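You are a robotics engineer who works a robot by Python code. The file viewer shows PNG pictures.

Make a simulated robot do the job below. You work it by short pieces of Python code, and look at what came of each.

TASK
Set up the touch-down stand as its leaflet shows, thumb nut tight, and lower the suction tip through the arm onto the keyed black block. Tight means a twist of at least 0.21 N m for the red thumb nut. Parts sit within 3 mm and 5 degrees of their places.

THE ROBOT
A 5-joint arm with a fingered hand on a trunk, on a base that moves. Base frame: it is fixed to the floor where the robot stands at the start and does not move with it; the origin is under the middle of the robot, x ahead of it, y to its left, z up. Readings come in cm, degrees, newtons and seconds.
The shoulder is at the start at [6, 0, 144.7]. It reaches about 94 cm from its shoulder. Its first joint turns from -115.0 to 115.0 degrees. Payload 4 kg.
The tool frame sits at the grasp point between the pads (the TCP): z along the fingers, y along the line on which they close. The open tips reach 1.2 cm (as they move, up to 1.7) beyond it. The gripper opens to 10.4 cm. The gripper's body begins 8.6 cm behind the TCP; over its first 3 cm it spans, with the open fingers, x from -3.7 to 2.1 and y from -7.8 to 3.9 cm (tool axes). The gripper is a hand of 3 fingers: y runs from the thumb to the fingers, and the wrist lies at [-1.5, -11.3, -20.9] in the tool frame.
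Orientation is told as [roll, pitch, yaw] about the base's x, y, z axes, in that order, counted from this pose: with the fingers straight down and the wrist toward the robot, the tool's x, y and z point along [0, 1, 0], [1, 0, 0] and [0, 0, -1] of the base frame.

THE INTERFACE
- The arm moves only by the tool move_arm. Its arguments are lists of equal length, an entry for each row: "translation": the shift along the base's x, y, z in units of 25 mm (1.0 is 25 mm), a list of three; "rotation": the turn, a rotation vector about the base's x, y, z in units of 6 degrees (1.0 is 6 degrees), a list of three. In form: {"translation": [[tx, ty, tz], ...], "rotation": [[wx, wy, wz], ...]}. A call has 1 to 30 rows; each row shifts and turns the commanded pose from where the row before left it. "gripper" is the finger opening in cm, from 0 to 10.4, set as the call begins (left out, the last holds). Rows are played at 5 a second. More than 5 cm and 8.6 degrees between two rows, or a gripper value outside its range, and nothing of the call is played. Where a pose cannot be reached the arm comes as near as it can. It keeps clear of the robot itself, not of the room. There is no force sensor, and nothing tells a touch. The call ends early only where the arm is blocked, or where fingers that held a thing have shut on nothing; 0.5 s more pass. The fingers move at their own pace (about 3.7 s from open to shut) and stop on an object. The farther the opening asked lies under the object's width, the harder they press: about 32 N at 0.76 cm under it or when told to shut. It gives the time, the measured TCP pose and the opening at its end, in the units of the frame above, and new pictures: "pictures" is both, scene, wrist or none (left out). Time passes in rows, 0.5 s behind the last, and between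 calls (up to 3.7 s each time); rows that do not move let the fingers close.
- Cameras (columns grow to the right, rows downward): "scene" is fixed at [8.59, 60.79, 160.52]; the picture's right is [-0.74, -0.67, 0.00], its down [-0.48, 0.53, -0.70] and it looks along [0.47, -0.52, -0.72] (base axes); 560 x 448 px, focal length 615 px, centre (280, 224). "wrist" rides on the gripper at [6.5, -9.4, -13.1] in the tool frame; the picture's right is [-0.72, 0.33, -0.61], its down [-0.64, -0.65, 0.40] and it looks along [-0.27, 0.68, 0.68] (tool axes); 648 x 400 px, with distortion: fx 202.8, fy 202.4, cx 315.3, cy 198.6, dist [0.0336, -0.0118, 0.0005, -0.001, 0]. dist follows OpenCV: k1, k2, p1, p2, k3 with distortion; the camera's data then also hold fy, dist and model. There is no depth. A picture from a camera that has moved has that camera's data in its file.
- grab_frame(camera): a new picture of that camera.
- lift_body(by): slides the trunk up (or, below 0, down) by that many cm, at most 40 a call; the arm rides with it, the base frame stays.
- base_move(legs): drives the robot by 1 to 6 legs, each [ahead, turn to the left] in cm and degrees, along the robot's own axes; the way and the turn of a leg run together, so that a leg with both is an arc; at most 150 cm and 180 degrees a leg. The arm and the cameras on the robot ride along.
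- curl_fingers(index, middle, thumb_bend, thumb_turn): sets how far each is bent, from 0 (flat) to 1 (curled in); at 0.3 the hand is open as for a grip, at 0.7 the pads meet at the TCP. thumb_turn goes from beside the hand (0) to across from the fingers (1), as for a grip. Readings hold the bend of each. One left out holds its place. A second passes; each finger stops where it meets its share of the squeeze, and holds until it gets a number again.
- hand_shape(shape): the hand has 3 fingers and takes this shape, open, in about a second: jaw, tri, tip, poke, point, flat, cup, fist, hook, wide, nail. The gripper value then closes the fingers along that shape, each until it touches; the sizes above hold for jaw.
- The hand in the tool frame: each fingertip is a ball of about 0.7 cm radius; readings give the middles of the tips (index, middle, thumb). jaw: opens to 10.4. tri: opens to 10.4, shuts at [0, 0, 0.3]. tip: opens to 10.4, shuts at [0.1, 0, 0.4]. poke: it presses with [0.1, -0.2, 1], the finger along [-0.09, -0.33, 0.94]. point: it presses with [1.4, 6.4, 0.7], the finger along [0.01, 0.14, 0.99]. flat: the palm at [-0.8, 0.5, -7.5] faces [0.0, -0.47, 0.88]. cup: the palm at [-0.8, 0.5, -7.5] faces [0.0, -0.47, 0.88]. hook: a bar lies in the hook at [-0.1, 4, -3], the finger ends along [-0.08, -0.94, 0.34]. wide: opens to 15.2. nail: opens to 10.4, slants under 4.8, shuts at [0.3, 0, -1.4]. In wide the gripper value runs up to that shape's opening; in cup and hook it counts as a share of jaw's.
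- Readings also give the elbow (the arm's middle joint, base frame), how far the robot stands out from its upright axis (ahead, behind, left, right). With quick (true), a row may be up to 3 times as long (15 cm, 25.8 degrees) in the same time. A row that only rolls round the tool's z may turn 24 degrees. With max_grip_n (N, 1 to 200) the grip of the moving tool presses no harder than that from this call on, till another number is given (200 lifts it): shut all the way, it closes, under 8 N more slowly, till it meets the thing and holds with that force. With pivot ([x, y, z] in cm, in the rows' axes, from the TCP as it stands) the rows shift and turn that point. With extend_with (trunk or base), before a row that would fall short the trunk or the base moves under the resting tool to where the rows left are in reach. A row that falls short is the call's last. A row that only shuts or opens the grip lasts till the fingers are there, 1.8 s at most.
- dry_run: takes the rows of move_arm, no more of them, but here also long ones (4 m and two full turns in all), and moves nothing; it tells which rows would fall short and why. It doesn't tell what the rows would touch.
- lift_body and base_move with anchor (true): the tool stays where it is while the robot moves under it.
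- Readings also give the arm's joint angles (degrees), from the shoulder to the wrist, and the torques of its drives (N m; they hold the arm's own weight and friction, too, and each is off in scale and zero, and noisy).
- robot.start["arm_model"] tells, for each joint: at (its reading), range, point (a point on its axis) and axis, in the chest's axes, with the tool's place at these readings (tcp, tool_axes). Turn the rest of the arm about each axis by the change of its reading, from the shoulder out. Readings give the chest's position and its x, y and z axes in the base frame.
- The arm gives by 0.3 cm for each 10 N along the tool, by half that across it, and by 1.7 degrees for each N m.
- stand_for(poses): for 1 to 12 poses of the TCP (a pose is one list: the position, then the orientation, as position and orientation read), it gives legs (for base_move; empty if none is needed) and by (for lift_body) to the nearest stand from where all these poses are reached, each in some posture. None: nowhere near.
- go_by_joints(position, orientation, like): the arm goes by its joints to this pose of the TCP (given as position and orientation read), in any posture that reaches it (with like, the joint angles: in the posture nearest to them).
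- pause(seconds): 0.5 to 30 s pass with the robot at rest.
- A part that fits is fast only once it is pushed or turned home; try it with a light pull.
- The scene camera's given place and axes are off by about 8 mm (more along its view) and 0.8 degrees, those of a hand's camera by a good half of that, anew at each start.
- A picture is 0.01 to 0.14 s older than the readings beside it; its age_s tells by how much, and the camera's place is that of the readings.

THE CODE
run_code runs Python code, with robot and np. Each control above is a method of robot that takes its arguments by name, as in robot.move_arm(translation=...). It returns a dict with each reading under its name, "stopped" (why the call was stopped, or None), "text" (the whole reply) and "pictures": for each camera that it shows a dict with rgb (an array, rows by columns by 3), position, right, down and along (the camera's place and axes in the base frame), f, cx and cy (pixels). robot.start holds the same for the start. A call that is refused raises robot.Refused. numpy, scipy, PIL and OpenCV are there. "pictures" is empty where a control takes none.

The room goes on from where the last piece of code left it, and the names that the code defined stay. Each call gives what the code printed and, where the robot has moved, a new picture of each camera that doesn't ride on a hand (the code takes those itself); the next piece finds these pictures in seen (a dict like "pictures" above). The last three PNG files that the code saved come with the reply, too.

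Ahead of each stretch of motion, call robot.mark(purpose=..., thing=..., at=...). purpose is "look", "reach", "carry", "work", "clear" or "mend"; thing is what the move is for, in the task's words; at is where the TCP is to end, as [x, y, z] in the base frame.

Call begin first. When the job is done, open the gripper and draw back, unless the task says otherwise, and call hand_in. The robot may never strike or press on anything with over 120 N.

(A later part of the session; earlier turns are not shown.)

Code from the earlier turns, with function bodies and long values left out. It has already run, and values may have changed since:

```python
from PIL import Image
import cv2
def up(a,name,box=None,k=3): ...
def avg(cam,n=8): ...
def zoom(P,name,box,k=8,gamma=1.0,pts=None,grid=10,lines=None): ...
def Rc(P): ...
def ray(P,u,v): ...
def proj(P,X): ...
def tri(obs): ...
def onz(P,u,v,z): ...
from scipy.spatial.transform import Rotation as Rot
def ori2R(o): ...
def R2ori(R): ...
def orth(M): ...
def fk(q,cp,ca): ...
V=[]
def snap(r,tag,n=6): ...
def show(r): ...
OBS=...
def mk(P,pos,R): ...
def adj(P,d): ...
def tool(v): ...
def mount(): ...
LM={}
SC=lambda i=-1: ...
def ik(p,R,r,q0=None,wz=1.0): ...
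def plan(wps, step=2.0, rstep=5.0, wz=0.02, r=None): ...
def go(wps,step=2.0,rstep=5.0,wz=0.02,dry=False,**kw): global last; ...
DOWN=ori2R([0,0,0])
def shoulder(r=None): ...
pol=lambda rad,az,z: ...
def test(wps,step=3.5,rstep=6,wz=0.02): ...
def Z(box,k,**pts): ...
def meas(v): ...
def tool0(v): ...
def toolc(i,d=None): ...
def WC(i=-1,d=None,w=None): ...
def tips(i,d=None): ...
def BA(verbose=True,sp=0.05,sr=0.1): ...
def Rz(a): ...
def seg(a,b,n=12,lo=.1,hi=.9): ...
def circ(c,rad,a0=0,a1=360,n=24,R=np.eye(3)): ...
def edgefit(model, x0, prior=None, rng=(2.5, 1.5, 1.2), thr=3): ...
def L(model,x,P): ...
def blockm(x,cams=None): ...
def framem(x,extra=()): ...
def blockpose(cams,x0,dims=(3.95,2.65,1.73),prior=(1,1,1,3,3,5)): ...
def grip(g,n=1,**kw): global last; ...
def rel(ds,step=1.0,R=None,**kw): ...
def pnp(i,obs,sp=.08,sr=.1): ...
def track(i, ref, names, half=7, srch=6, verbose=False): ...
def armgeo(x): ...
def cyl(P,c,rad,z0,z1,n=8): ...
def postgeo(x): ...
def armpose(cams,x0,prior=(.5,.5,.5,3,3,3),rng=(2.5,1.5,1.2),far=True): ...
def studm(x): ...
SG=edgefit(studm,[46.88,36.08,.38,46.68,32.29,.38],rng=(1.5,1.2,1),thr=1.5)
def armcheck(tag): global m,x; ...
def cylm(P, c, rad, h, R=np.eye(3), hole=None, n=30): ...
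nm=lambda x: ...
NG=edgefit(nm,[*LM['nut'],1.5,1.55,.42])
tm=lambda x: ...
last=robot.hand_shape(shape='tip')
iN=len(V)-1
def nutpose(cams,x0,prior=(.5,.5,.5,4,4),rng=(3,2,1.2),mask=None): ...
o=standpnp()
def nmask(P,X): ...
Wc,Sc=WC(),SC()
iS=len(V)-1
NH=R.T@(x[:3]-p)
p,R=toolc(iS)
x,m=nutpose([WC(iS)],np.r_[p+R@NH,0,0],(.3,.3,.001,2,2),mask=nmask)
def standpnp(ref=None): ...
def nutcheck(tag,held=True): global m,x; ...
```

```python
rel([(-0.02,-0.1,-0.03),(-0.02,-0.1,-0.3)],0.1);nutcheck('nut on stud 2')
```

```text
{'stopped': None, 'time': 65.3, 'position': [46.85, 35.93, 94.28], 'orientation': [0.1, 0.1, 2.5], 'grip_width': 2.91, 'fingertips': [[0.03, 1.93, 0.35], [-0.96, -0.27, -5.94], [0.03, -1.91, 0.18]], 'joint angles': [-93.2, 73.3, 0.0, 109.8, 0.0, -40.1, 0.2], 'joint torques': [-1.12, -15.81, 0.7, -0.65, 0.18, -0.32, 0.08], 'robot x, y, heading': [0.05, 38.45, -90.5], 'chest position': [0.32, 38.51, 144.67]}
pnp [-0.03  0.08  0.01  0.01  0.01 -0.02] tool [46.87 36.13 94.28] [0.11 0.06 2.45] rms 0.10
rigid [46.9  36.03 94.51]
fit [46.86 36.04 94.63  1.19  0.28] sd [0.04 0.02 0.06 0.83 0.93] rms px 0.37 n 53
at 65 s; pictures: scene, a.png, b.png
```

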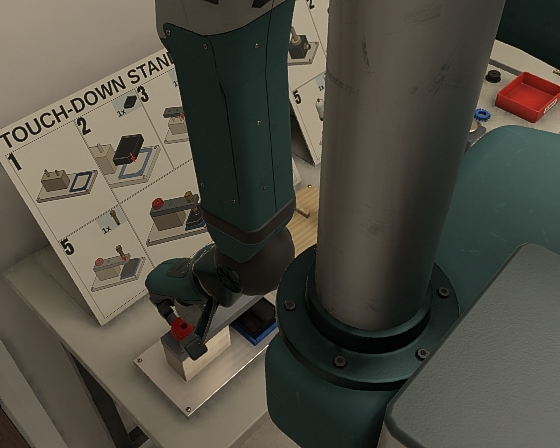

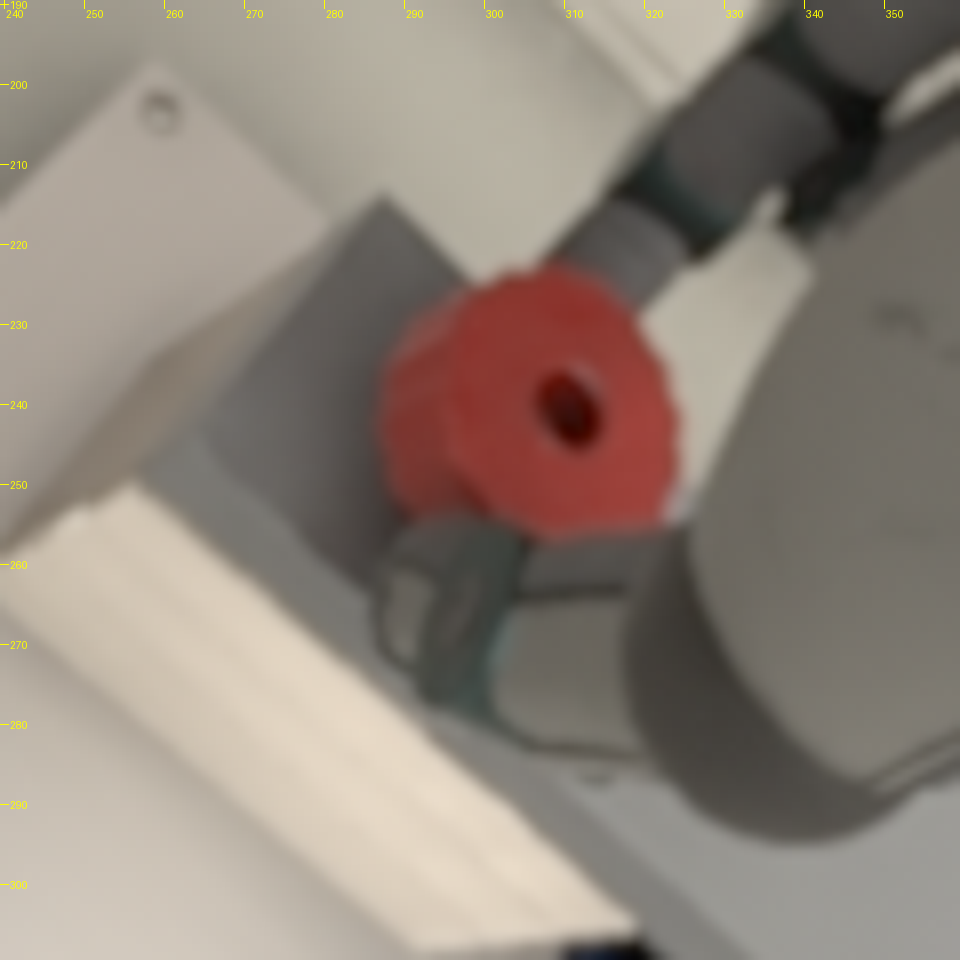

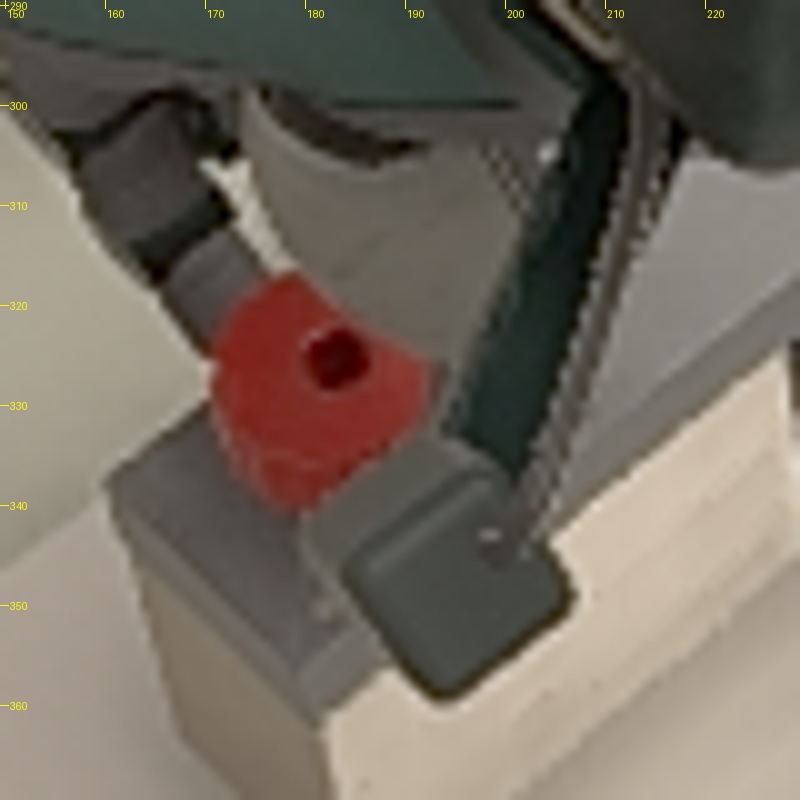

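```python
PCT=np.array([-0.05,0.0,0.33])
class St: pass
def st_init():
    St.r=dict(last);p=np.array(last['position'],float);St.q,St.R=ik(p,ori2R(last['orientation']),St.r);St.p=p;St.C=p+St.R@PCT;o=R2ori(St.R);St.psi,St.beta=o[0],o[1]
def st_pose(C,psi,beta,q,R):
    for _ in range(3):
        q,R=ik(C-R@PCT,ori2R([psi,beta,R2ori(R)[2]]),St.r,q,0.01)
    return C-R@PCT,R,q
def st_move(legs,dry=False,**kw):
    # legs: (dC, psi, beta, rows)
    global last
    p,R,q,C,psi,beta=St.p,St.R,St.q,St.C,St.psi,St.beta;T=[];Wv=[]
    for dC,ps1,b1,n in legs:
        ps1=psi if ps1 is None else ps1;b1=beta if b1 is None else b1
        for i in range(1,n+1):
            t=i/n;pi,Ri,q=st_pose(C+np.array(dC)*t,psi+(ps1-psi)*t,beta+(b1-beta)*t,q,R)
            T.append(((pi-p)/2.5).tolist());Wv.append((Rot.from_matrix(Ri@R.T).as_rotvec(degrees=True)/6).tolist());p,R=pi,Ri
        C=C+np.array(dC);psi,beta=ps1,b1
    if dry: print(q,R2ori(R),'max turn',6*np.linalg.norm(Wv,axis=1).max(),robot.dry_run(translation=T,rotation=Wv)['text']);return
    last=robot.move_arm(translation=T,rotation=Wv,**kw)
    St.p,St.R,St.q,St.C,St.psi,St.beta=p,R,q,C,psi,beta
    print('cmd',p,R2ori(R),'got',last['position'],last['orientation'],'w',last['grip_width'],'tq',last['joint torques'],last['stopped'])
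    return last
st_init()
st_move([((0,0,0),35,0,7)],dry=True);st_move([((0,0,0),-35,0,7)],dry=True)
robot.mark(purpose='work',thing='red thumb nut',at=[46.9,36.1,94.2])
st_move([((0.02,0.02,-0.08),28,0,7)]);nutcheck('turn 0')
```

```text
[-90.03  81.69   0.   111.85   0.   -62.7   49.3 ] [ 35.     0.   -37.79] max turn 8.824274455324257 every row is in reach
fingertips at the last pose, as now bent (base frame): [[48.4, 34.9, 94.0], [43.9, 32.9, 98.6], [45.2, 37.3, 94.1]]
[-96.97  78.57   0.   112.25   0.   -59.97 -49.35] [-35.     0.    43.71] max turn 8.833226434181231 every row is in reach
fingertips at the last pose, as now bent (base frame): [[48.2, 37.5, 94.0], [44.6, 38.0, 99.6], [45.3, 34.8, 94.0]]
cmd [46.81 35.81 94.18] [ 28.     0.   -32.14] got [46.66, 36.03, 94.25] [28.3, 0.4, -32.1] w 2.91 tq [0.15, -17.65, 0.8, -0.97, 0.18, -1.27, 0.03] None
pnp [ 0.09 -0.14  0.06 -0.09  0.01  0.22] tool [46.82 35.9  94.29] [ 28.17   0.25 -31.88] rms 0.20
rigid [46.74 35.72 94.45]
fit [46.96 35.91 94.49 -0.03  0.03] sd [0.03 0.02 0.06 0.99 1.02] rms px 0.36 n 46
at 67 s; pictures: scene, a.png, b.png
```

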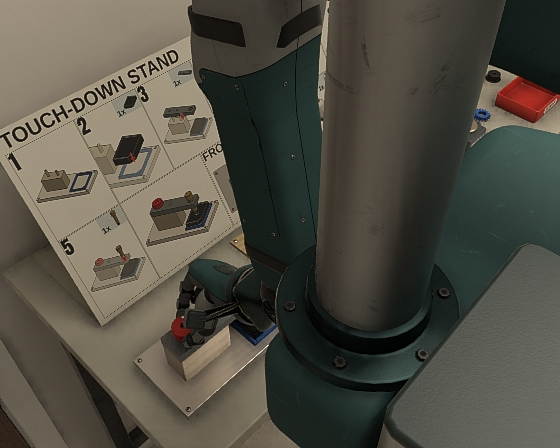

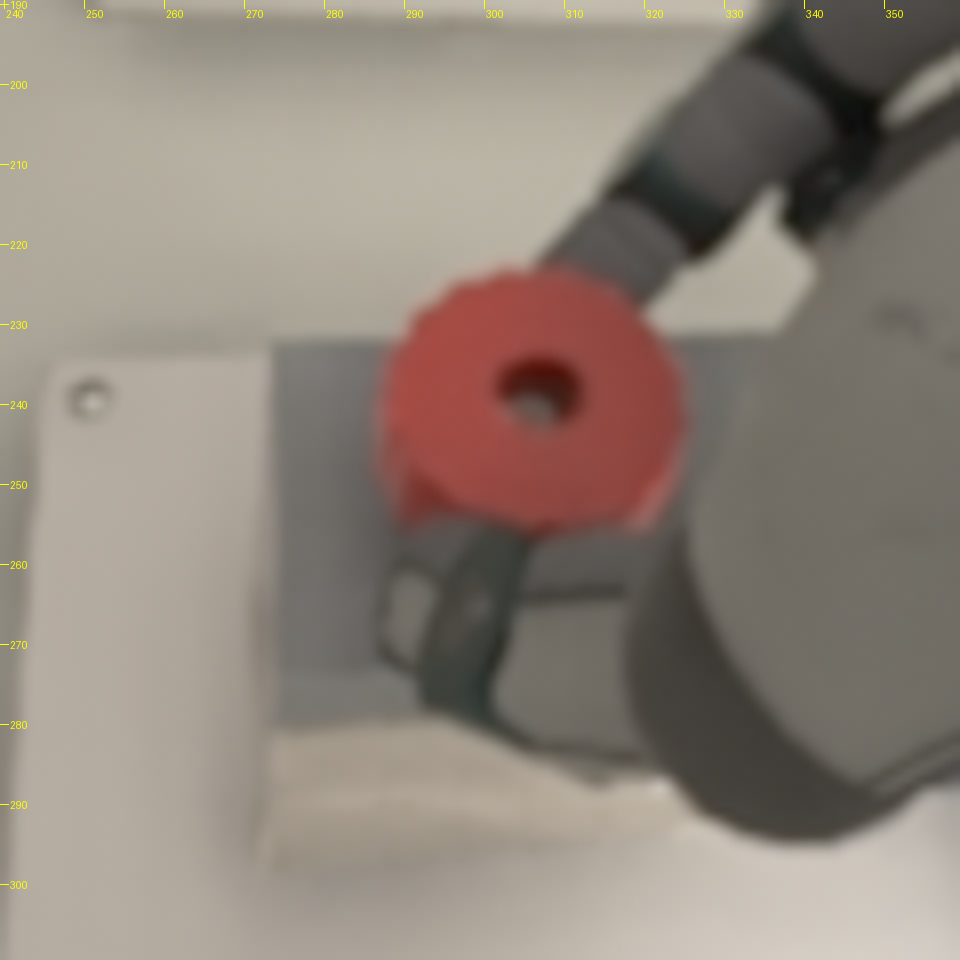

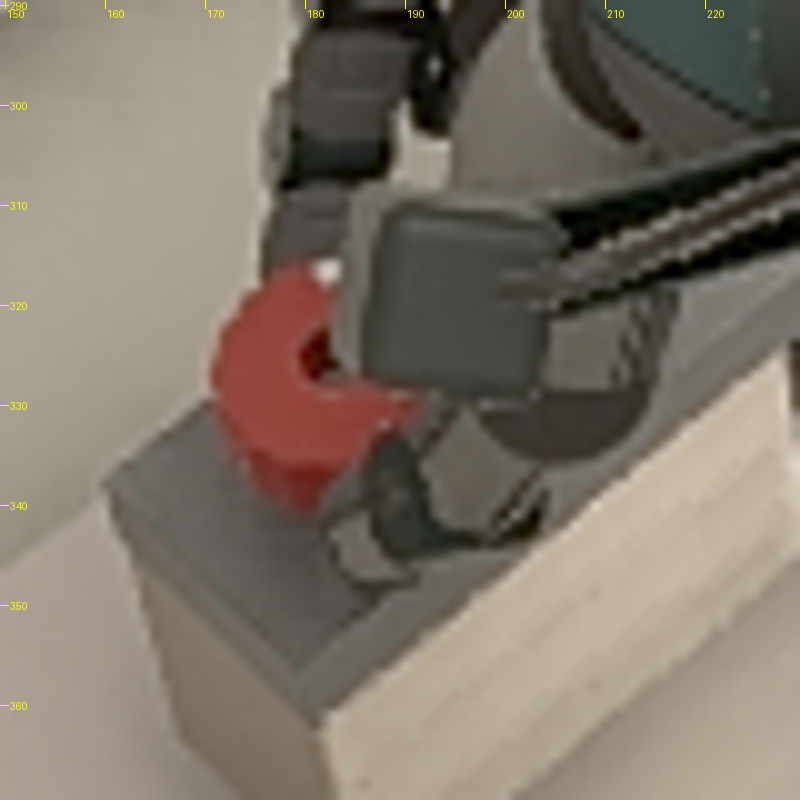

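```python
iP=len(V)-1
st_move([((0,0,0),None,None,1),((0,0,0),-30,0,12)],gripper=4.3);nutcheck('back 1',False)
iM=len(V)-1
zoom(WC(),'c.png',(130,100,450,400),4,0.7,pts=proj(WC(),[LM[n] for n in ['pNL','pFL','pNR','cNL','H3','frNL']]+[[46.91,36.08,z] for z in (92.43,93.5,94.55)]))
```

```text
cmd [46.74 36.06 94.13] [-30.     0.    39.59] got [46.6, 36.47, 94.33] [-29.8, 0.0, 39.7] w 4.45 tq [0.15, -16.65, 0.75, -0.55, 0.16, -0.87, 0.04] None
pnp [ 0.04 -0.13 -0.03  0.03 -0.04 -0.02] tool [46.65 36.31 94.21] [-29.86  -0.09  39.7 ] rms 0.92
at 71 s; pictures: scene, a.png, b.png, c.png
```

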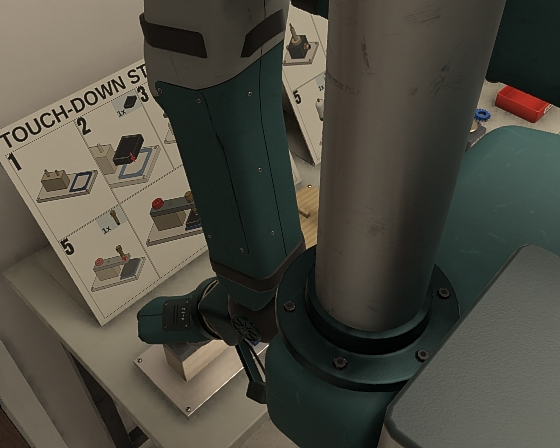

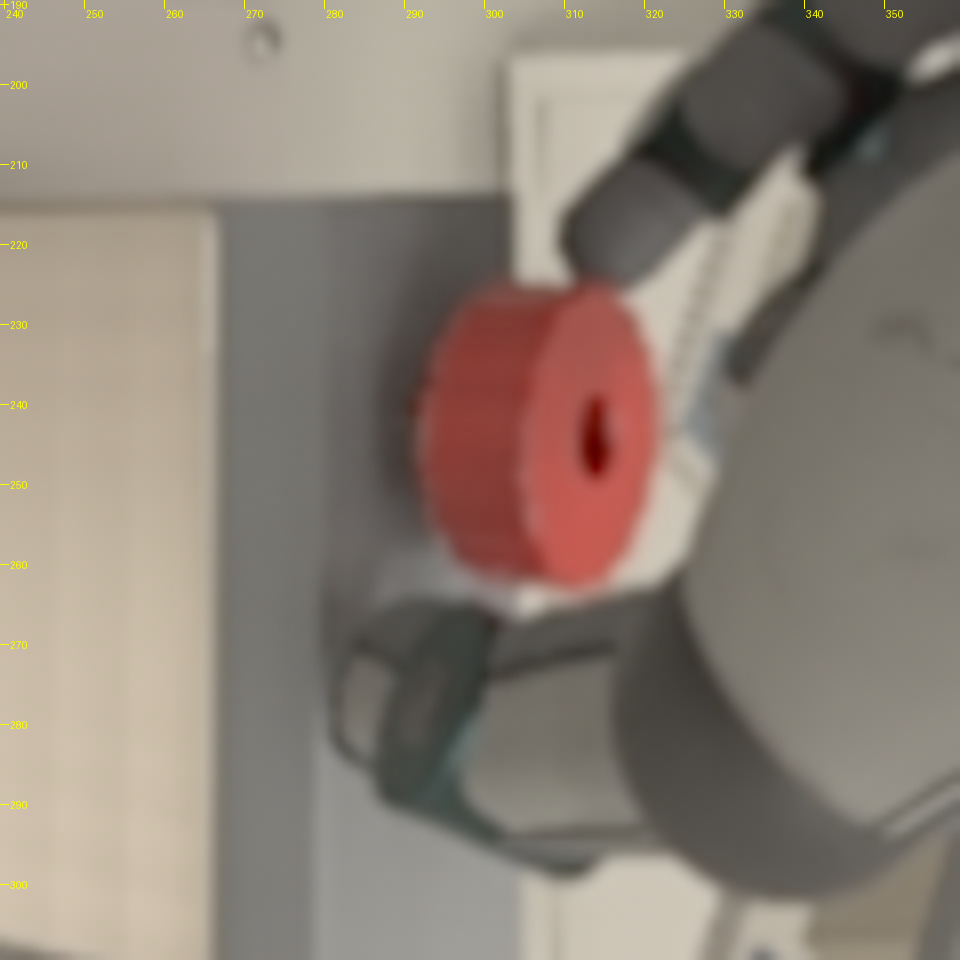

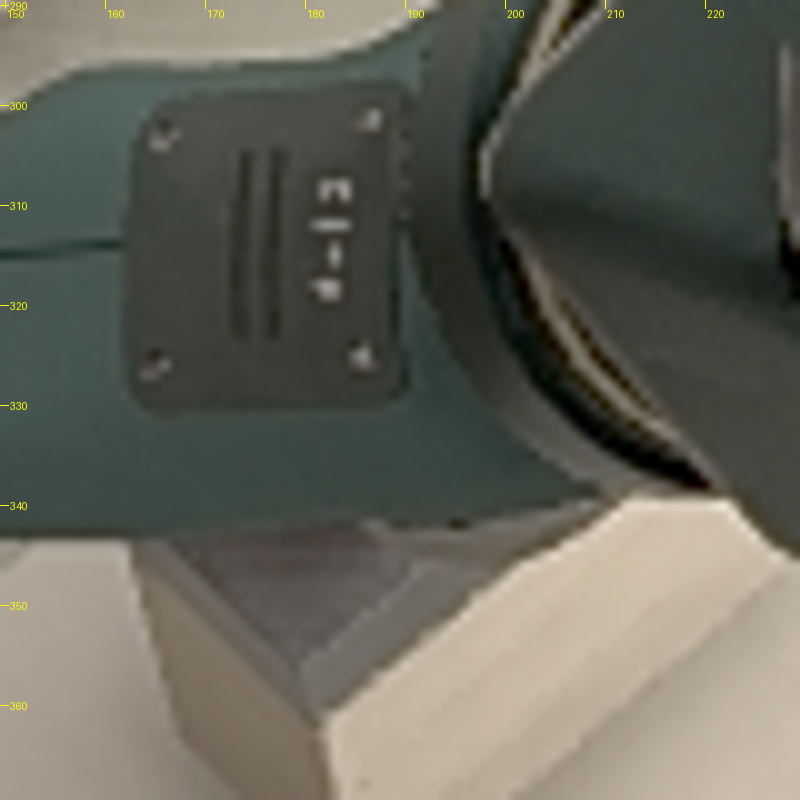

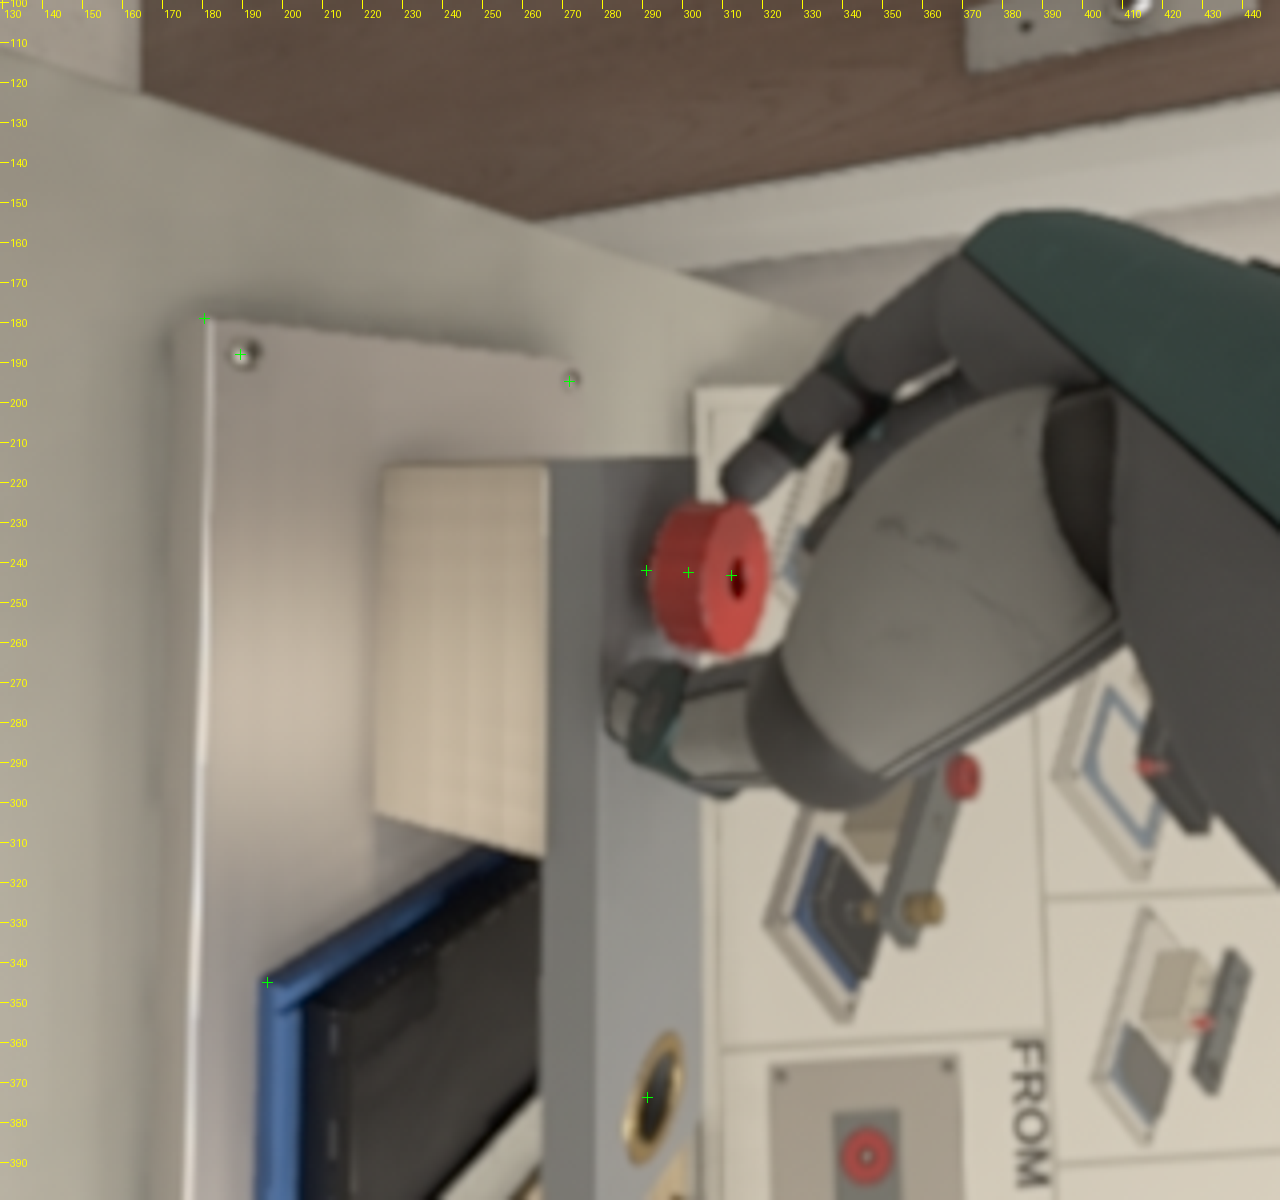

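```python
OBS[iM]=Z((130,100),4,pNL=(245,354),pFL=(571,380),cNL=(210,318),H3=(654,1095),lnut=(866.5,1156),lfn=(969,777),postNL=(546,464),postNR=(543,858),lbl=(781,1075))
OBS[iS].update(Z((130,170),4.5,H3=(1040,679)))
OBS[iP]=track(iP,iS,['pNL','pFL','pNR','cNL','H3'],srch=4)
BA(False);print({n:LM[n] for n in ['stud','H3','pNL','postNL']})
S2=SC(2);Ws=[WC(i) for i in (7,8,10,11)];SG=edgefit(studm,SG,rng=(1.5,1.2,1),thr=1.5)
STUD=(SG[:2]+LM['stud'][:2])/2;print(STUD)
def nutz(i,z0):
    P=WC(i);mm=lambda x:cylm(P,x[:3],1.54,x[3],hole=.43)
    x=edgefit(mm,[*STUD,z0,1.2],[.01,.01,.5,.1],rng=(3,2,1.2));p,R=toolc(i);print('nut top',x[2],'pinch centre',p+R@PCT);return x,mm,P
x,mm,P=nutz(iM,94.6);zoom(P,'a.png',(270,205,340,280),12,0.6,lines=L(mm,x,P))
p,R=toolc(iP);print('pinch centre at +28',p+R@PCT)
```

```text
cost 89.92764728323695 scene [ 0.09  0.18  0.96 -1.18  0.25  1.06] [0.15 0.16 0.13 0.09 0.08 0.06] wrist [ 0.34 -0.3   0.01  0.37  0.23  0.26] [0.06 0.05 0.1  0.07 0.07 0.05] tip [ 0.02  0.02  0.02 -0.03 -0.21  0.03]
1 [-0.05 -0.05  0.04  0.03 -0.02 -0.02]
2 [-0.02  0.   -0.03  0.03  0.09  0.  ]
0 [ 0.05 -0.02 -0.    0.06 -0.01  0.  ]
3 [ 0.04  0.02 -0.03  0.01 -0.08  0.04]
8 [-0.04  0.07  0.02  0.05 -0.05 -0.02]
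7 [ 0.01  0.05  0.01  0.    0.03 -0.05]
4 [-0.01  0.02  0.02 -0.06  0.02  0.1 ]
6 [ 0.04  0.    0.04  0.03 -0.02 -0.05]
13 [ 0.04  0.05  0.05  0.    0.04 -0.04]
15 [-0.01 -0.02 -0.07  0.02  0.03 -0.02]
12 [-0.01 -0.06 -0.03 -0.02  0.   -0.06]
17 [-0.01  0.1  -0.01 -0.04 -0.05 -0.03]
10 [-0.04 -0.02 -0.01  0.04  0.01  0.01]
11 [-0.03 -0.    0.01  0.04 -0.04  0.01]
27 [ 0.01 -0.01 -0.   -0.01  0.   -0.04]
31 [ 0.04 -0.04 -0.05 -0.01  0.03  0.01]
30 [ 0.01 -0.06  0.03 -0.11  0.03  0.18]
S rms 0.13 {}
1 rms 0.28 {'tFR': array([-0.52,  0.83])}
2 rms 0.11 {}
0 rms 0.24 {}
3 rms 0.16 {}
8 rms 0.17 {}
7 rms 0.22 {}
4 rms 0.18 {}
6 rms 0.12 {}
13 rms 0.13 {}
15 rms 0.09 {}
12 rms 0.10 {}
17 rms 0.14 {}
10 rms 0.05 {}
11 rms 0.06 {}
27 rms 0.16 {}
31 rms 0.32 {'lfn': array([-0.9 ,  0.12])}
30 rms 0.21 {}
ft rms 0.50 {(3, 'W', 2): array([ 0.39, -1.6 ]), (3, 'S', 2): array([0.31, 0.7 ])}
{'stud': array([46.83, 36.24, 93.84]), 'H3': array([46.09, 25.5 , 92.57]), 'pNL': array([42.01, 41.26, 86.21]), 'postNL': array([45.03, 38.7 , 91.15])}
fit [47.09 36.09  0.37 46.92 32.3   0.33] sd [0.01 0.01 0.01 0.02 0.   0.  ] rms px 0.31 n 139
[46.96 36.16]
fit [46.96 36.16 94.57  1.2 ] sd [0.01 0.01 0.01 0.01] rms px 0.37 n 66
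nut top 94.57279287365017 pinch centre [46.78 36.23 93.93]
pinch centre at +28 [46.8  36.07 93.94]
at 71 s; pictures: a.png
```

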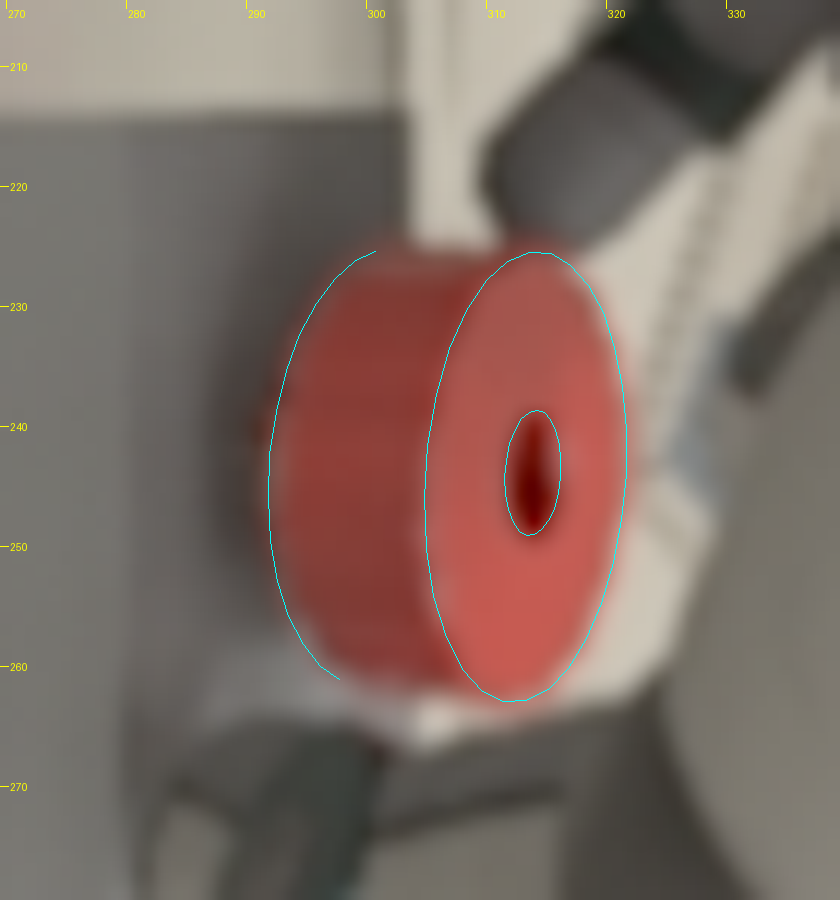

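```python
STUD=np.array([46.86,36.22]);LM['frNL']=onz(WC(iM),*Z((130,100),4,a=(265,980))['a'],86.5)
x,mm,P=nutz(iM,94.6);ZN=[x[2]];BK=[iM];FW=[iP]
def stroke(dz=0.0,force=12,pre=(0,0,0)):
    st_move([(pre,None,None,1),((0,0,0),None,None,3),((0,0.13,-0.06),30,0,12)] if np.any(pre) else [((0,0,0),None,None,1),((0,0.13,-0.06),30,0,12)],gripper=2.0,max_grip_n=force)
    snap(last,'fwd',3);FW.append(len(V)-1)
    if last['stopped']:return False
    st_move([((0,0,0),None,None,1),((0,-0.13,0.06+dz),-30,0,12)],gripper=4.2)
    snap(last,'back');BK.append(len(V)-1)
    pnp(-1,track(-1,iM,['pNL','pFL','cNL','H3','lnut','lfn','postNL','postNR','lbl','frNL'],srch=4))
    x,mm,P=nutz(-1,ZN[-1]);ZN.append(x[2]);return not last['stopped']
def sheet(ids,name,box=(275,210,335,275),k=6,g=.6):
    ims=[cv2.resize(np.clip(255*(V[i]['W']['rgb'][box[1]:box[3],box[0]:box[2]]/255)**g,0,255).astype(np.uint8),None,fx=k,fy=k,interpolation=cv2.INTER_CUBIC) for i in ids]
    Image.fromarray(np.hstack(ims)).save(name)
stroke(-0.02,pre=(0.07,0,0.07)) and stroke(-0.03)
print(np.round(ZN,3).tolist());sheet(BK[-3:],'a.png');sheet(FW[-3:],'b.png')
```

```text
fit [46.86 36.19 94.63  1.19] sd [0.01 0.01 0.01 0.01] rms px 0.39 n 66
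nut top 94.6284003413444 pinch centre [46.78 36.23 93.93]
Traceback (most recent call last):
  File "code48", line 15, in <module>
    stroke(-0.02,pre=(0.07,0,0.07)) and stroke(-0.03)
    ~~~~~~^^^^^^^^^^^^^^^^^^^^^^^^^
  File "code48", line 5, in stroke
    st_move([(pre,None,None,1),((0,0,0),None,None,3),((0,0.13,-0.06),30,0,12)] if np.any(pre) else [((0,0,0),None,None,1),((0,0.13,-0.06),30,0,12)],gripper=2.0,max_grip_n=force)
    ~~~~~~~^^^^^^^^^^^^^^^^^^^^^^^^^^^^^^^^^^^^^^^^^^^^^^^^^^^^^^^^^^^^^^^^^^^^^^^^^^^^^^^^^^^^^^^^^^^^^^^^^^^^^^^^^^^^^^^^^^^^^^^^^^^^^^^^^^^^^^^^^^^^^^^^^^^^^^^^^^^^^^^^^^^^^^
  File "code45", line 21, in st_move
    last=robot.move_arm(translation=T,rotation=Wv,**kw)
Refused: row 10 steps farther than a row can; nothing moved
at 71 s; pictures: scene
```

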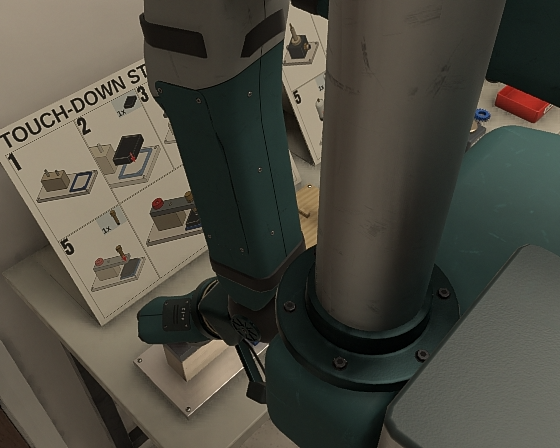

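```python
def fwd(force=12,pre=(0,0,0),to=30,n=13):
    st_move(([(pre,None,None,1),((0,0,0),None,None,3)] if np.any(pre) else [((0,0,0),None,None,1)])+[((0,0.13,-0.06),to,0,n)],gripper=2.0,max_grip_n=force)
    snap(last,'fwd',4);FW.append(len(V)-1);return not last['stopped']
def back(dz=0.0):
    st_move([((0,0,0),None,None,1),((0,-0.13,0.06+dz),-30,0,13)],gripper=4.2)
    snap(last,'back');BK.append(len(V)-1)
    pnp(-1,track(-1,iM,['pNL','pFL','cNL','H3','lnut','lfn','postNL','postNR','lbl','frNL'],srch=4))
    x,mm,P=nutz(-1,ZN[-1]);ZN.append(x[2]);return not last['stopped']
fwd(pre=(0.07,0,0.07)) and back(-0.02) and fwd() and back(-0.03)
print(np.round(ZN,3).tolist());sheet(BK[-3:],'a.png');sheet(FW[-3:],'b.png')
```

```text
cmd [46.87 35.93 94.19] [ 30.     0.   -33.71] got [46.83, 36.16, 94.13] [30.2, -0.1, -33.5] w 2.78 tq [0.24, -17.08, 0.78, -0.82, 0.11, -1.22, 0.04] None
cmd [46.81 36.06 94.18] [-30.     0.    39.58] got [46.65, 36.3, 94.26] [-29.7, 0.2, 39.8] w 4.39 tq [-0.4, -17.41, 0.64, -1.06, 0.18, -0.78, 0.04] None
pnp [ 0.08 -0.01 -0.03  0.02  0.01 -0.13] tool [46.75 36.32 94.21] [-29.78   0.2   39.67] rms 0.13
fit [46.86 36.21 94.6   1.17] sd [0.01 0.01 0.01 0.01] rms px 0.44 n 67
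nut top 94.59586545985013 pinch centre [46.88 36.16 93.95]
cmd [46.87 35.93 94.17] [ 30.     0.   -33.71] got [46.76, 36.17, 94.17] [30.3, -0.2, -33.5] w 2.87 tq [-0.27, -17.42, 0.82, -0.5, 0.16, -1.05, 0.06] None
cmd [46.81 36.06 94.15] [-30.     0.    39.58] got [46.8, 36.32, 94.08] [-29.9, -0.1, 39.7] w 4.3 tq [0.03, -17.4, 0.7, -0.72, 0.18, -0.89, 0.02] None
pnp [ 0.02 -0.01  0.03 -0.01 -0.02  0.04] tool [46.79 36.35 94.17] [-29.93  -0.1   39.72] rms 0.16
fit [46.86 36.19 94.59  1.17] sd [0.01 0.01 0.01 0.01] rms px 0.39 n 65
nut top 94.58809687793357 pinch centre [46.92 36.19 93.91]
[94.628, 94.596, 94.588]
at 87 s; pictures: scene, a.png, b.png
```

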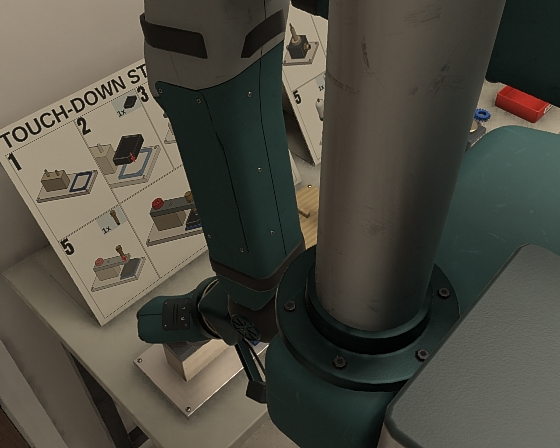

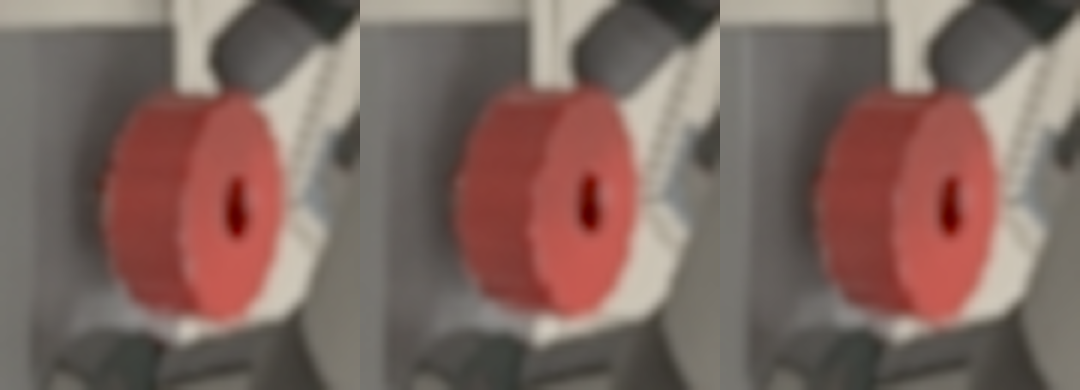

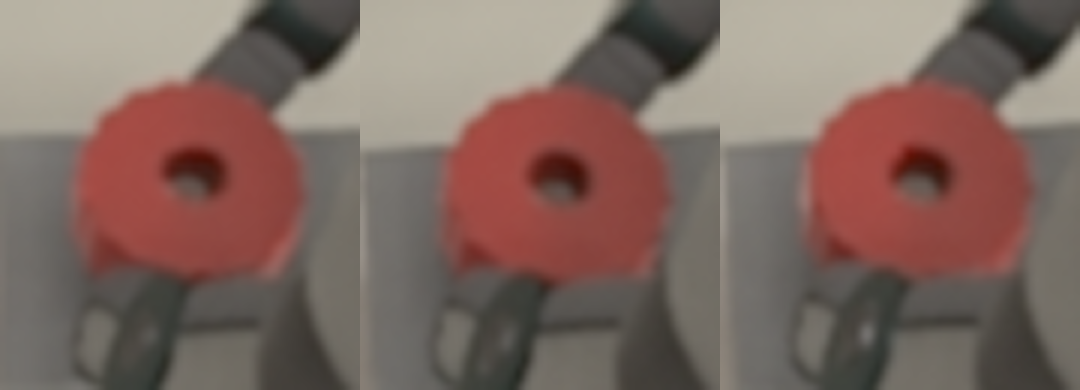

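```python
ti=tips(-1)[0];print(ti,last['fingertips'])
RD=1.05;St.a=np.radians(40)
tgt=np.r_[STUD+RD*np.array([np.cos(St.a),np.sin(St.a)]),ZN[-1]+0.42];d=tgt-ti;print(d)
st_move([((0,0,d[2]+.3),None,None,2),((d[0]*.4,d[1]*.4,.4),None,None,1),((d[0]*.6,d[1]*.6,-.1),None,None,2),((0,0,-.6),None,None,4)])
REF=['pNL','pFL','cNL','H3','lnut','lfn','postNL','postNR','lbl','frNL']
def dialcheck():
    snap(last,'dial');pnp(-1,track(-1,iM,REF,srch=4));x,mm,P=nutz(-1,ZN[-1]);ZN.append(x[2]);t=tips(-1)[0];print('index tip rel. nut top',t-x[:3],last['fingertips'])
    zoom(P,'a.png',(270,180,350,260),10,0.6,lines=L(mm,x,P))
dialcheck()
```

```text
[49.11 37.97 93.85] [[-0.05, 2.82, 0.4], [-0.91, -0.41, -4.73], [0.08, -2.86, 0.29]]
[-1.45 -1.07  1.16]
cmd [45.36 34.99 95.31] [-30.     0.    38.43] got [45.44, 35.28, 95.7] [-30.0, -0.6, 38.5] w 4.27 tq [-0.2, -12.35, 0.71, -0.08, 0.13, 0.5, 0.08] None
pnp [-0.    0.01  0.04 -0.05  0.03 -0.  ] tool [45.34 35.38 95.74] [-30.05  -0.56  38.51] rms 0.21
fit [46.86 36.2  94.57  1.15] sd [0.01 0.01 0.01 0.02] rms px 0.47 n 66
nut top 94.57392647976214 pinch centre [45.47 35.22 95.48]
index tip rel. nut top [0.81 0.61 0.87] [[-0.13, 2.71, 0.44], [-0.91, -0.41, -4.73], [0.08, -2.86, 0.29]]
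at 89 s; pictures: scene, a.png
```

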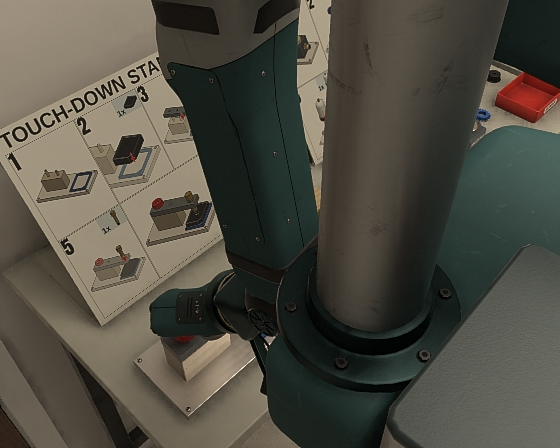

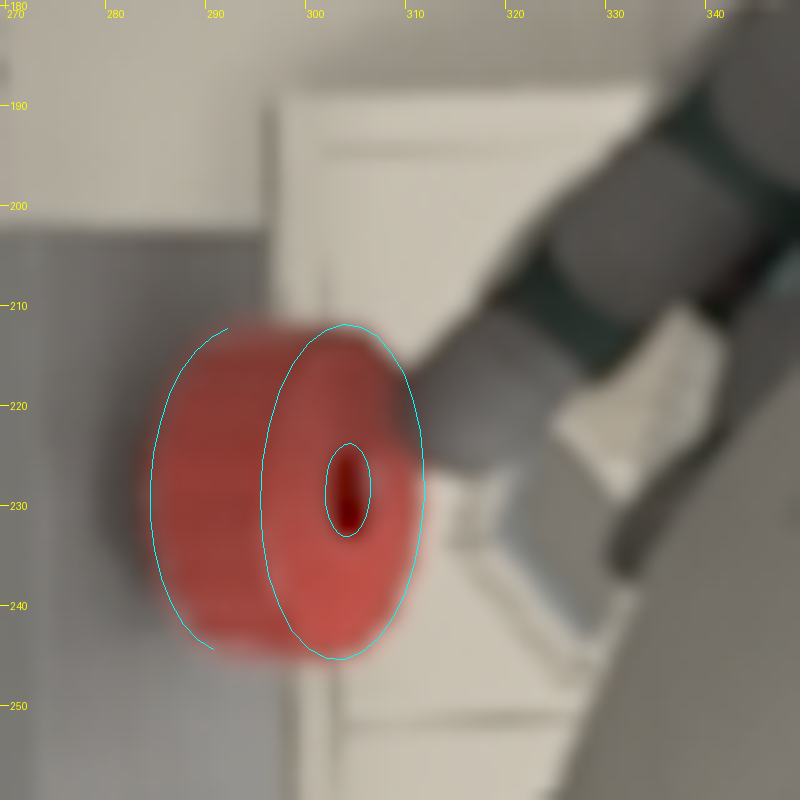

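```python
def dial(turns,dz,n):
    legs=[]
    for i in range(n):
        a1=St.a-2*np.pi*turns/n;legs.append(((RD*(np.cos(a1)-np.cos(St.a)),RD*(np.sin(a1)-np.sin(St.a)),dz/n),None,None,1));St.a=a1
    st_move(legs);dialcheck()
dial(1.5,-0.15,27);print(np.round(ZN,3).tolist())
```

```text
cmd [43.76 33.64 95.16] [-30.    -0.    36.84] got [43.6, 34.22, 95.33] [-30.0, -0.4, 37.3] w 5.29 tq [1.33, -14.39, 0.64, -0.06, 0.14, -0.06, -0.01] None
pnp [ 0.18  0.13  0.01 -0.05 -0.05 -0.01] tool [43.8  34.37 95.34] [-30.1   -0.5   37.24] rms 0.54
fit [46.86 36.21 94.48  1.08] sd [0.01 0.01 0.01 0.02] rms px 0.40 n 50
nut top 94.47963005126844 pinch centre [43.93 34.21 95.08]
index tip rel. nut top [0.04 0.05 0.65] [[-0.2, 3.61, 0.39], [-0.91, -0.41, -4.73], [0.08, -2.86, 0.29]]
[94.628, 94.596, 94.588, 94.574, 94.48]
at 95 s; pictures: scene, a.png
```

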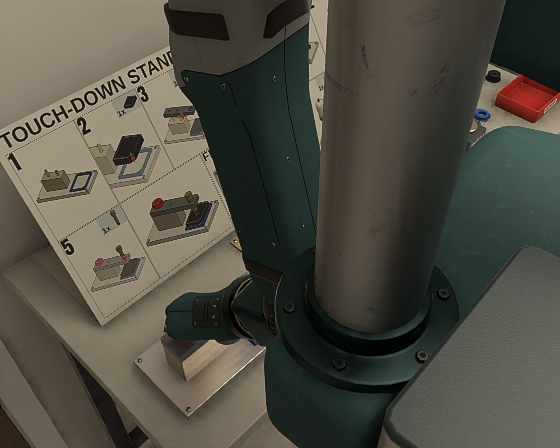

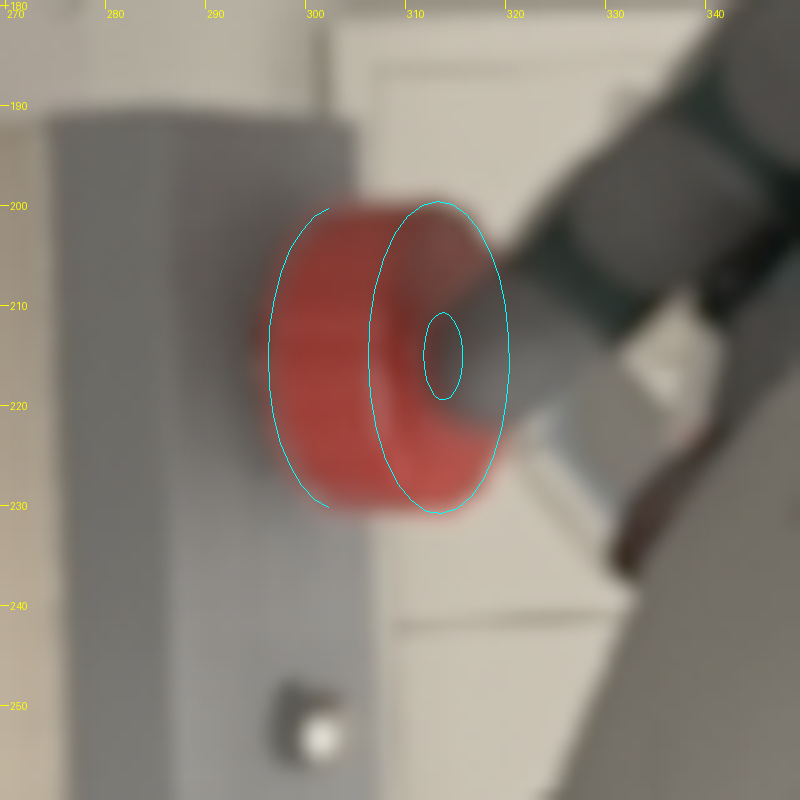

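```python
C0=np.array([46.92,35.91,93.89]);d=C0-St.C
st_move([((0.2,0.2,0.9),None,None,3),((d[0]-.2,d[1]-.2,0),None,None,4),((0,0,d[2]-.9),None,None,4)],gripper=4.2)
def backcheck():
    snap(last,'back');BK.append(len(V)-1);pnp(-1,track(-1,iM,REF,srch=4));x,mm,P=nutz(-1,ZN[-1]);ZN.append(x[2]);return x,mm,P
x,mm,P=backcheck();print(last['fingertips'],np.round(ZN,3).tolist());sheet(BK[-3:],'a.png')
```

```text
cmd [46.79 36.07 94.15] [-30.    0.   39.6] got [46.76, 36.28, 94.01] [-29.7, -0.1, 39.5] w 4.32 tq [0.14, -16.8, 0.87, -0.7, 0.18, -0.9, 0.03] None
pnp [ 0.03  0.04  0.04  0.01 -0.03  0.  ] tool [46.76 36.42 94.02] [-29.7   -0.17  39.53] rms 0.16
fit [46.86 36.18 94.55  1.17] sd [0.01 0.01 0.01 0.01] rms px 0.41 n 69
nut top 94.5517161110944 pinch centre [46.89 36.26 93.76]
[[-0.05, 2.83, 0.38], [-0.91, -0.41, -4.73], [0.08, -2.86, 0.29]] [94.628, 94.596, 94.588, 94.574, 94.48, 94.552]
at 98 s; pictures: scene, a.png
```

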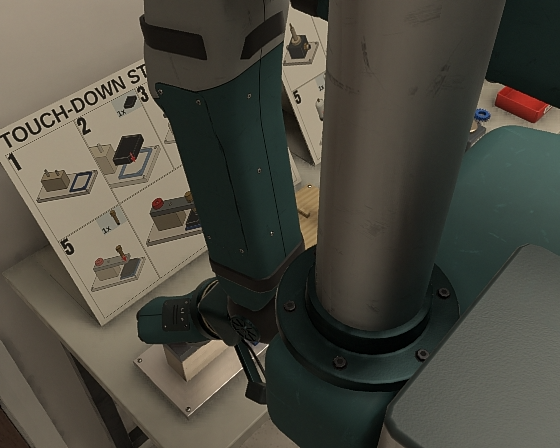

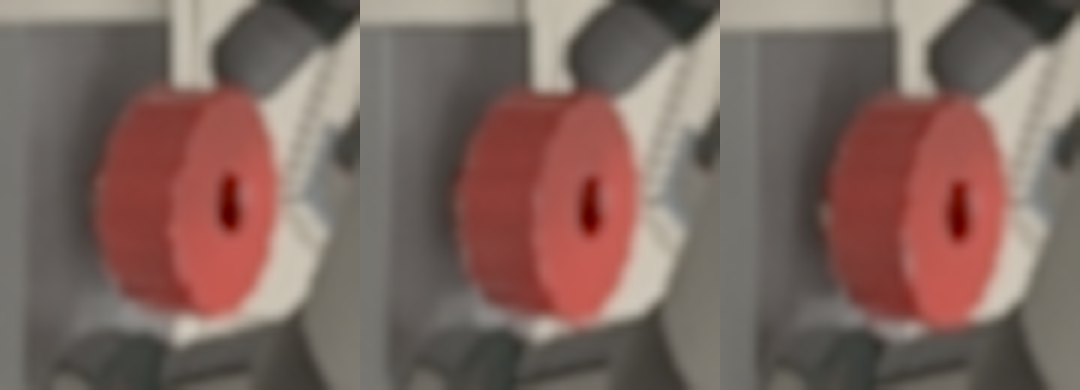

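```python
def fwd(force=12,pre=(0,0,0),to=35,n=17):
    st_move(([(pre,None,None,1),((0,0,0),None,None,3)] if np.any(pre) else [((0,0,0),None,None,1)])+[((0,0.13,-0.06),to,None,n)],gripper=2.0,max_grip_n=force)
    snap(last,'fwd',4);FW.append(len(V)-1);print('   tips',last['fingertips'][0],last['fingertips'][2]);return not last['stopped']
def back(dz=0.0,to=-38,beta=4,n=17):
    st_move([((0,0,0),None,None,1),((0,-0.13,0.06+dz),to,beta,n)],gripper=4.2);backcheck();return not last['stopped']
st_move([((0,0,0),-38,4,5)],dry=True)
fwd(pre=(0,0,0.08),n=15) and back(-0.02) and fwd() and back(-0.03) and fwd() and back(-0.03)
print(np.round(ZN,3).tolist());sheet(BK[-3:],'a.png');sheet(FW[-3:],'b.png')
```

```text
[-97.47  78.38   0.   111.97   0.   -58.32 -55.83] [-38.    4.   48.4] max turn 2.596380470191543 every row is in reach
fingertips at the last pose, as now bent (base frame): [[48.7, 38.2, 93.5], [45.0, 37.7, 98.3], [44.9, 34.0, 94.0]]
cmd [46.83 35.92 94.21] [ 35.     0.   -37.59] got [46.86, 36.14, 94.09] [35.0, 0.1, -37.4] w 2.63 tq [-0.8, -16.26, 0.76, 0.19, 0.21, -1.04, 0.03] None
   tips [0.12, 2.02, 0.36] [-0.01, -2.13, 0.35]
cmd [46.75 36.08 94.18] [-38.    4.   48.4] got [46.76, 36.36, 93.99] [-37.9, 4.1, 48.6] w 4.21 tq [-0.05, -16.47, 0.8, -0.48, 0.16, -0.96, 0.0] None
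pnp [ 0.03  0.04  0.07  0.05  0.08 -0.07] tool [46.8  36.46 94.07] [-37.81   4.1   48.55] rms 0.25
fit [46.86 36.21 94.52  1.17] sd [0.01 0.01 0.01 0.01] rms px 0.46 n 68
nut top 94.52019660094291 pinch centre [46.97 36.29 93.84]
cmd [46.84 35.91 94.19] [ 35.     4.   -39.95] got [46.84, 36.18, 93.99] [35.3, 4.1, -39.9] w 2.71 tq [-0.68, -16.25, 0.75, 0.36, 0.16, -0.9, 0.0] None
   tips [0.03, 2.03, 0.55] [-0.21, -2.08, 0.25]
cmd [46.75 36.08 94.15] [-38.    4.   48.4] got [46.69, 36.39, 94.14] [-37.7, 3.8, 48.5] w 4.18 tq [0.27, -16.63, 0.72, -0.91, 0.16, -0.82, 0.09] None
pnp [ 0.03  0.07 -0.02  0.01  0.06 -0.12] tool [46.71 36.52 94.06] [-37.67   3.89  48.38] rms 0.18
fit [46.86 36.21 94.49  1.18] sd [0.01 0.01 0.01 0.01] rms px 0.46 n 67
nut top 94.49274979909913 pinch centre [46.88 36.34 93.83]
cmd [46.84 35.91 94.16] [ 35.     4.   -39.95] got [46.93, 36.26, 94.1] [35.4, 3.9, -39.9] w 2.68 tq [-0.59, -13.61, 0.63, 1.7, 0.19, 0.27, -0.08] None
   tips [0.09, 1.95, 0.38] [0.12, -2.04, 0.31]
cmd [46.75 36.08 94.12] [-38.    4.   48.4] got [46.77, 36.38, 94.11] [-37.7, 3.8, 48.4] w 4.18 tq [-0.19, -17.17, 0.6, -0.88, 0.16, -0.87, -0.02] None
pnp [ 0.01  0.05 -0.08  0.17  0.43 -0.33] tool [46.74 36.51 94.02] [-37.32   3.97  48.11] rms 0.22
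fit [46.86 36.22 94.45  1.18] sd [0.01 0.01 0.01 0.01] rms px 0.45 n 68
nut top 94.45310360932876 pinch centre [46.91 36.34 93.79]
[94.628, 94.596, 94.588, 94.574, 94.48, 94.552, 94.52, 94.493, 94.453]
at 126 s; pictures: scene, a.png, b.png
```

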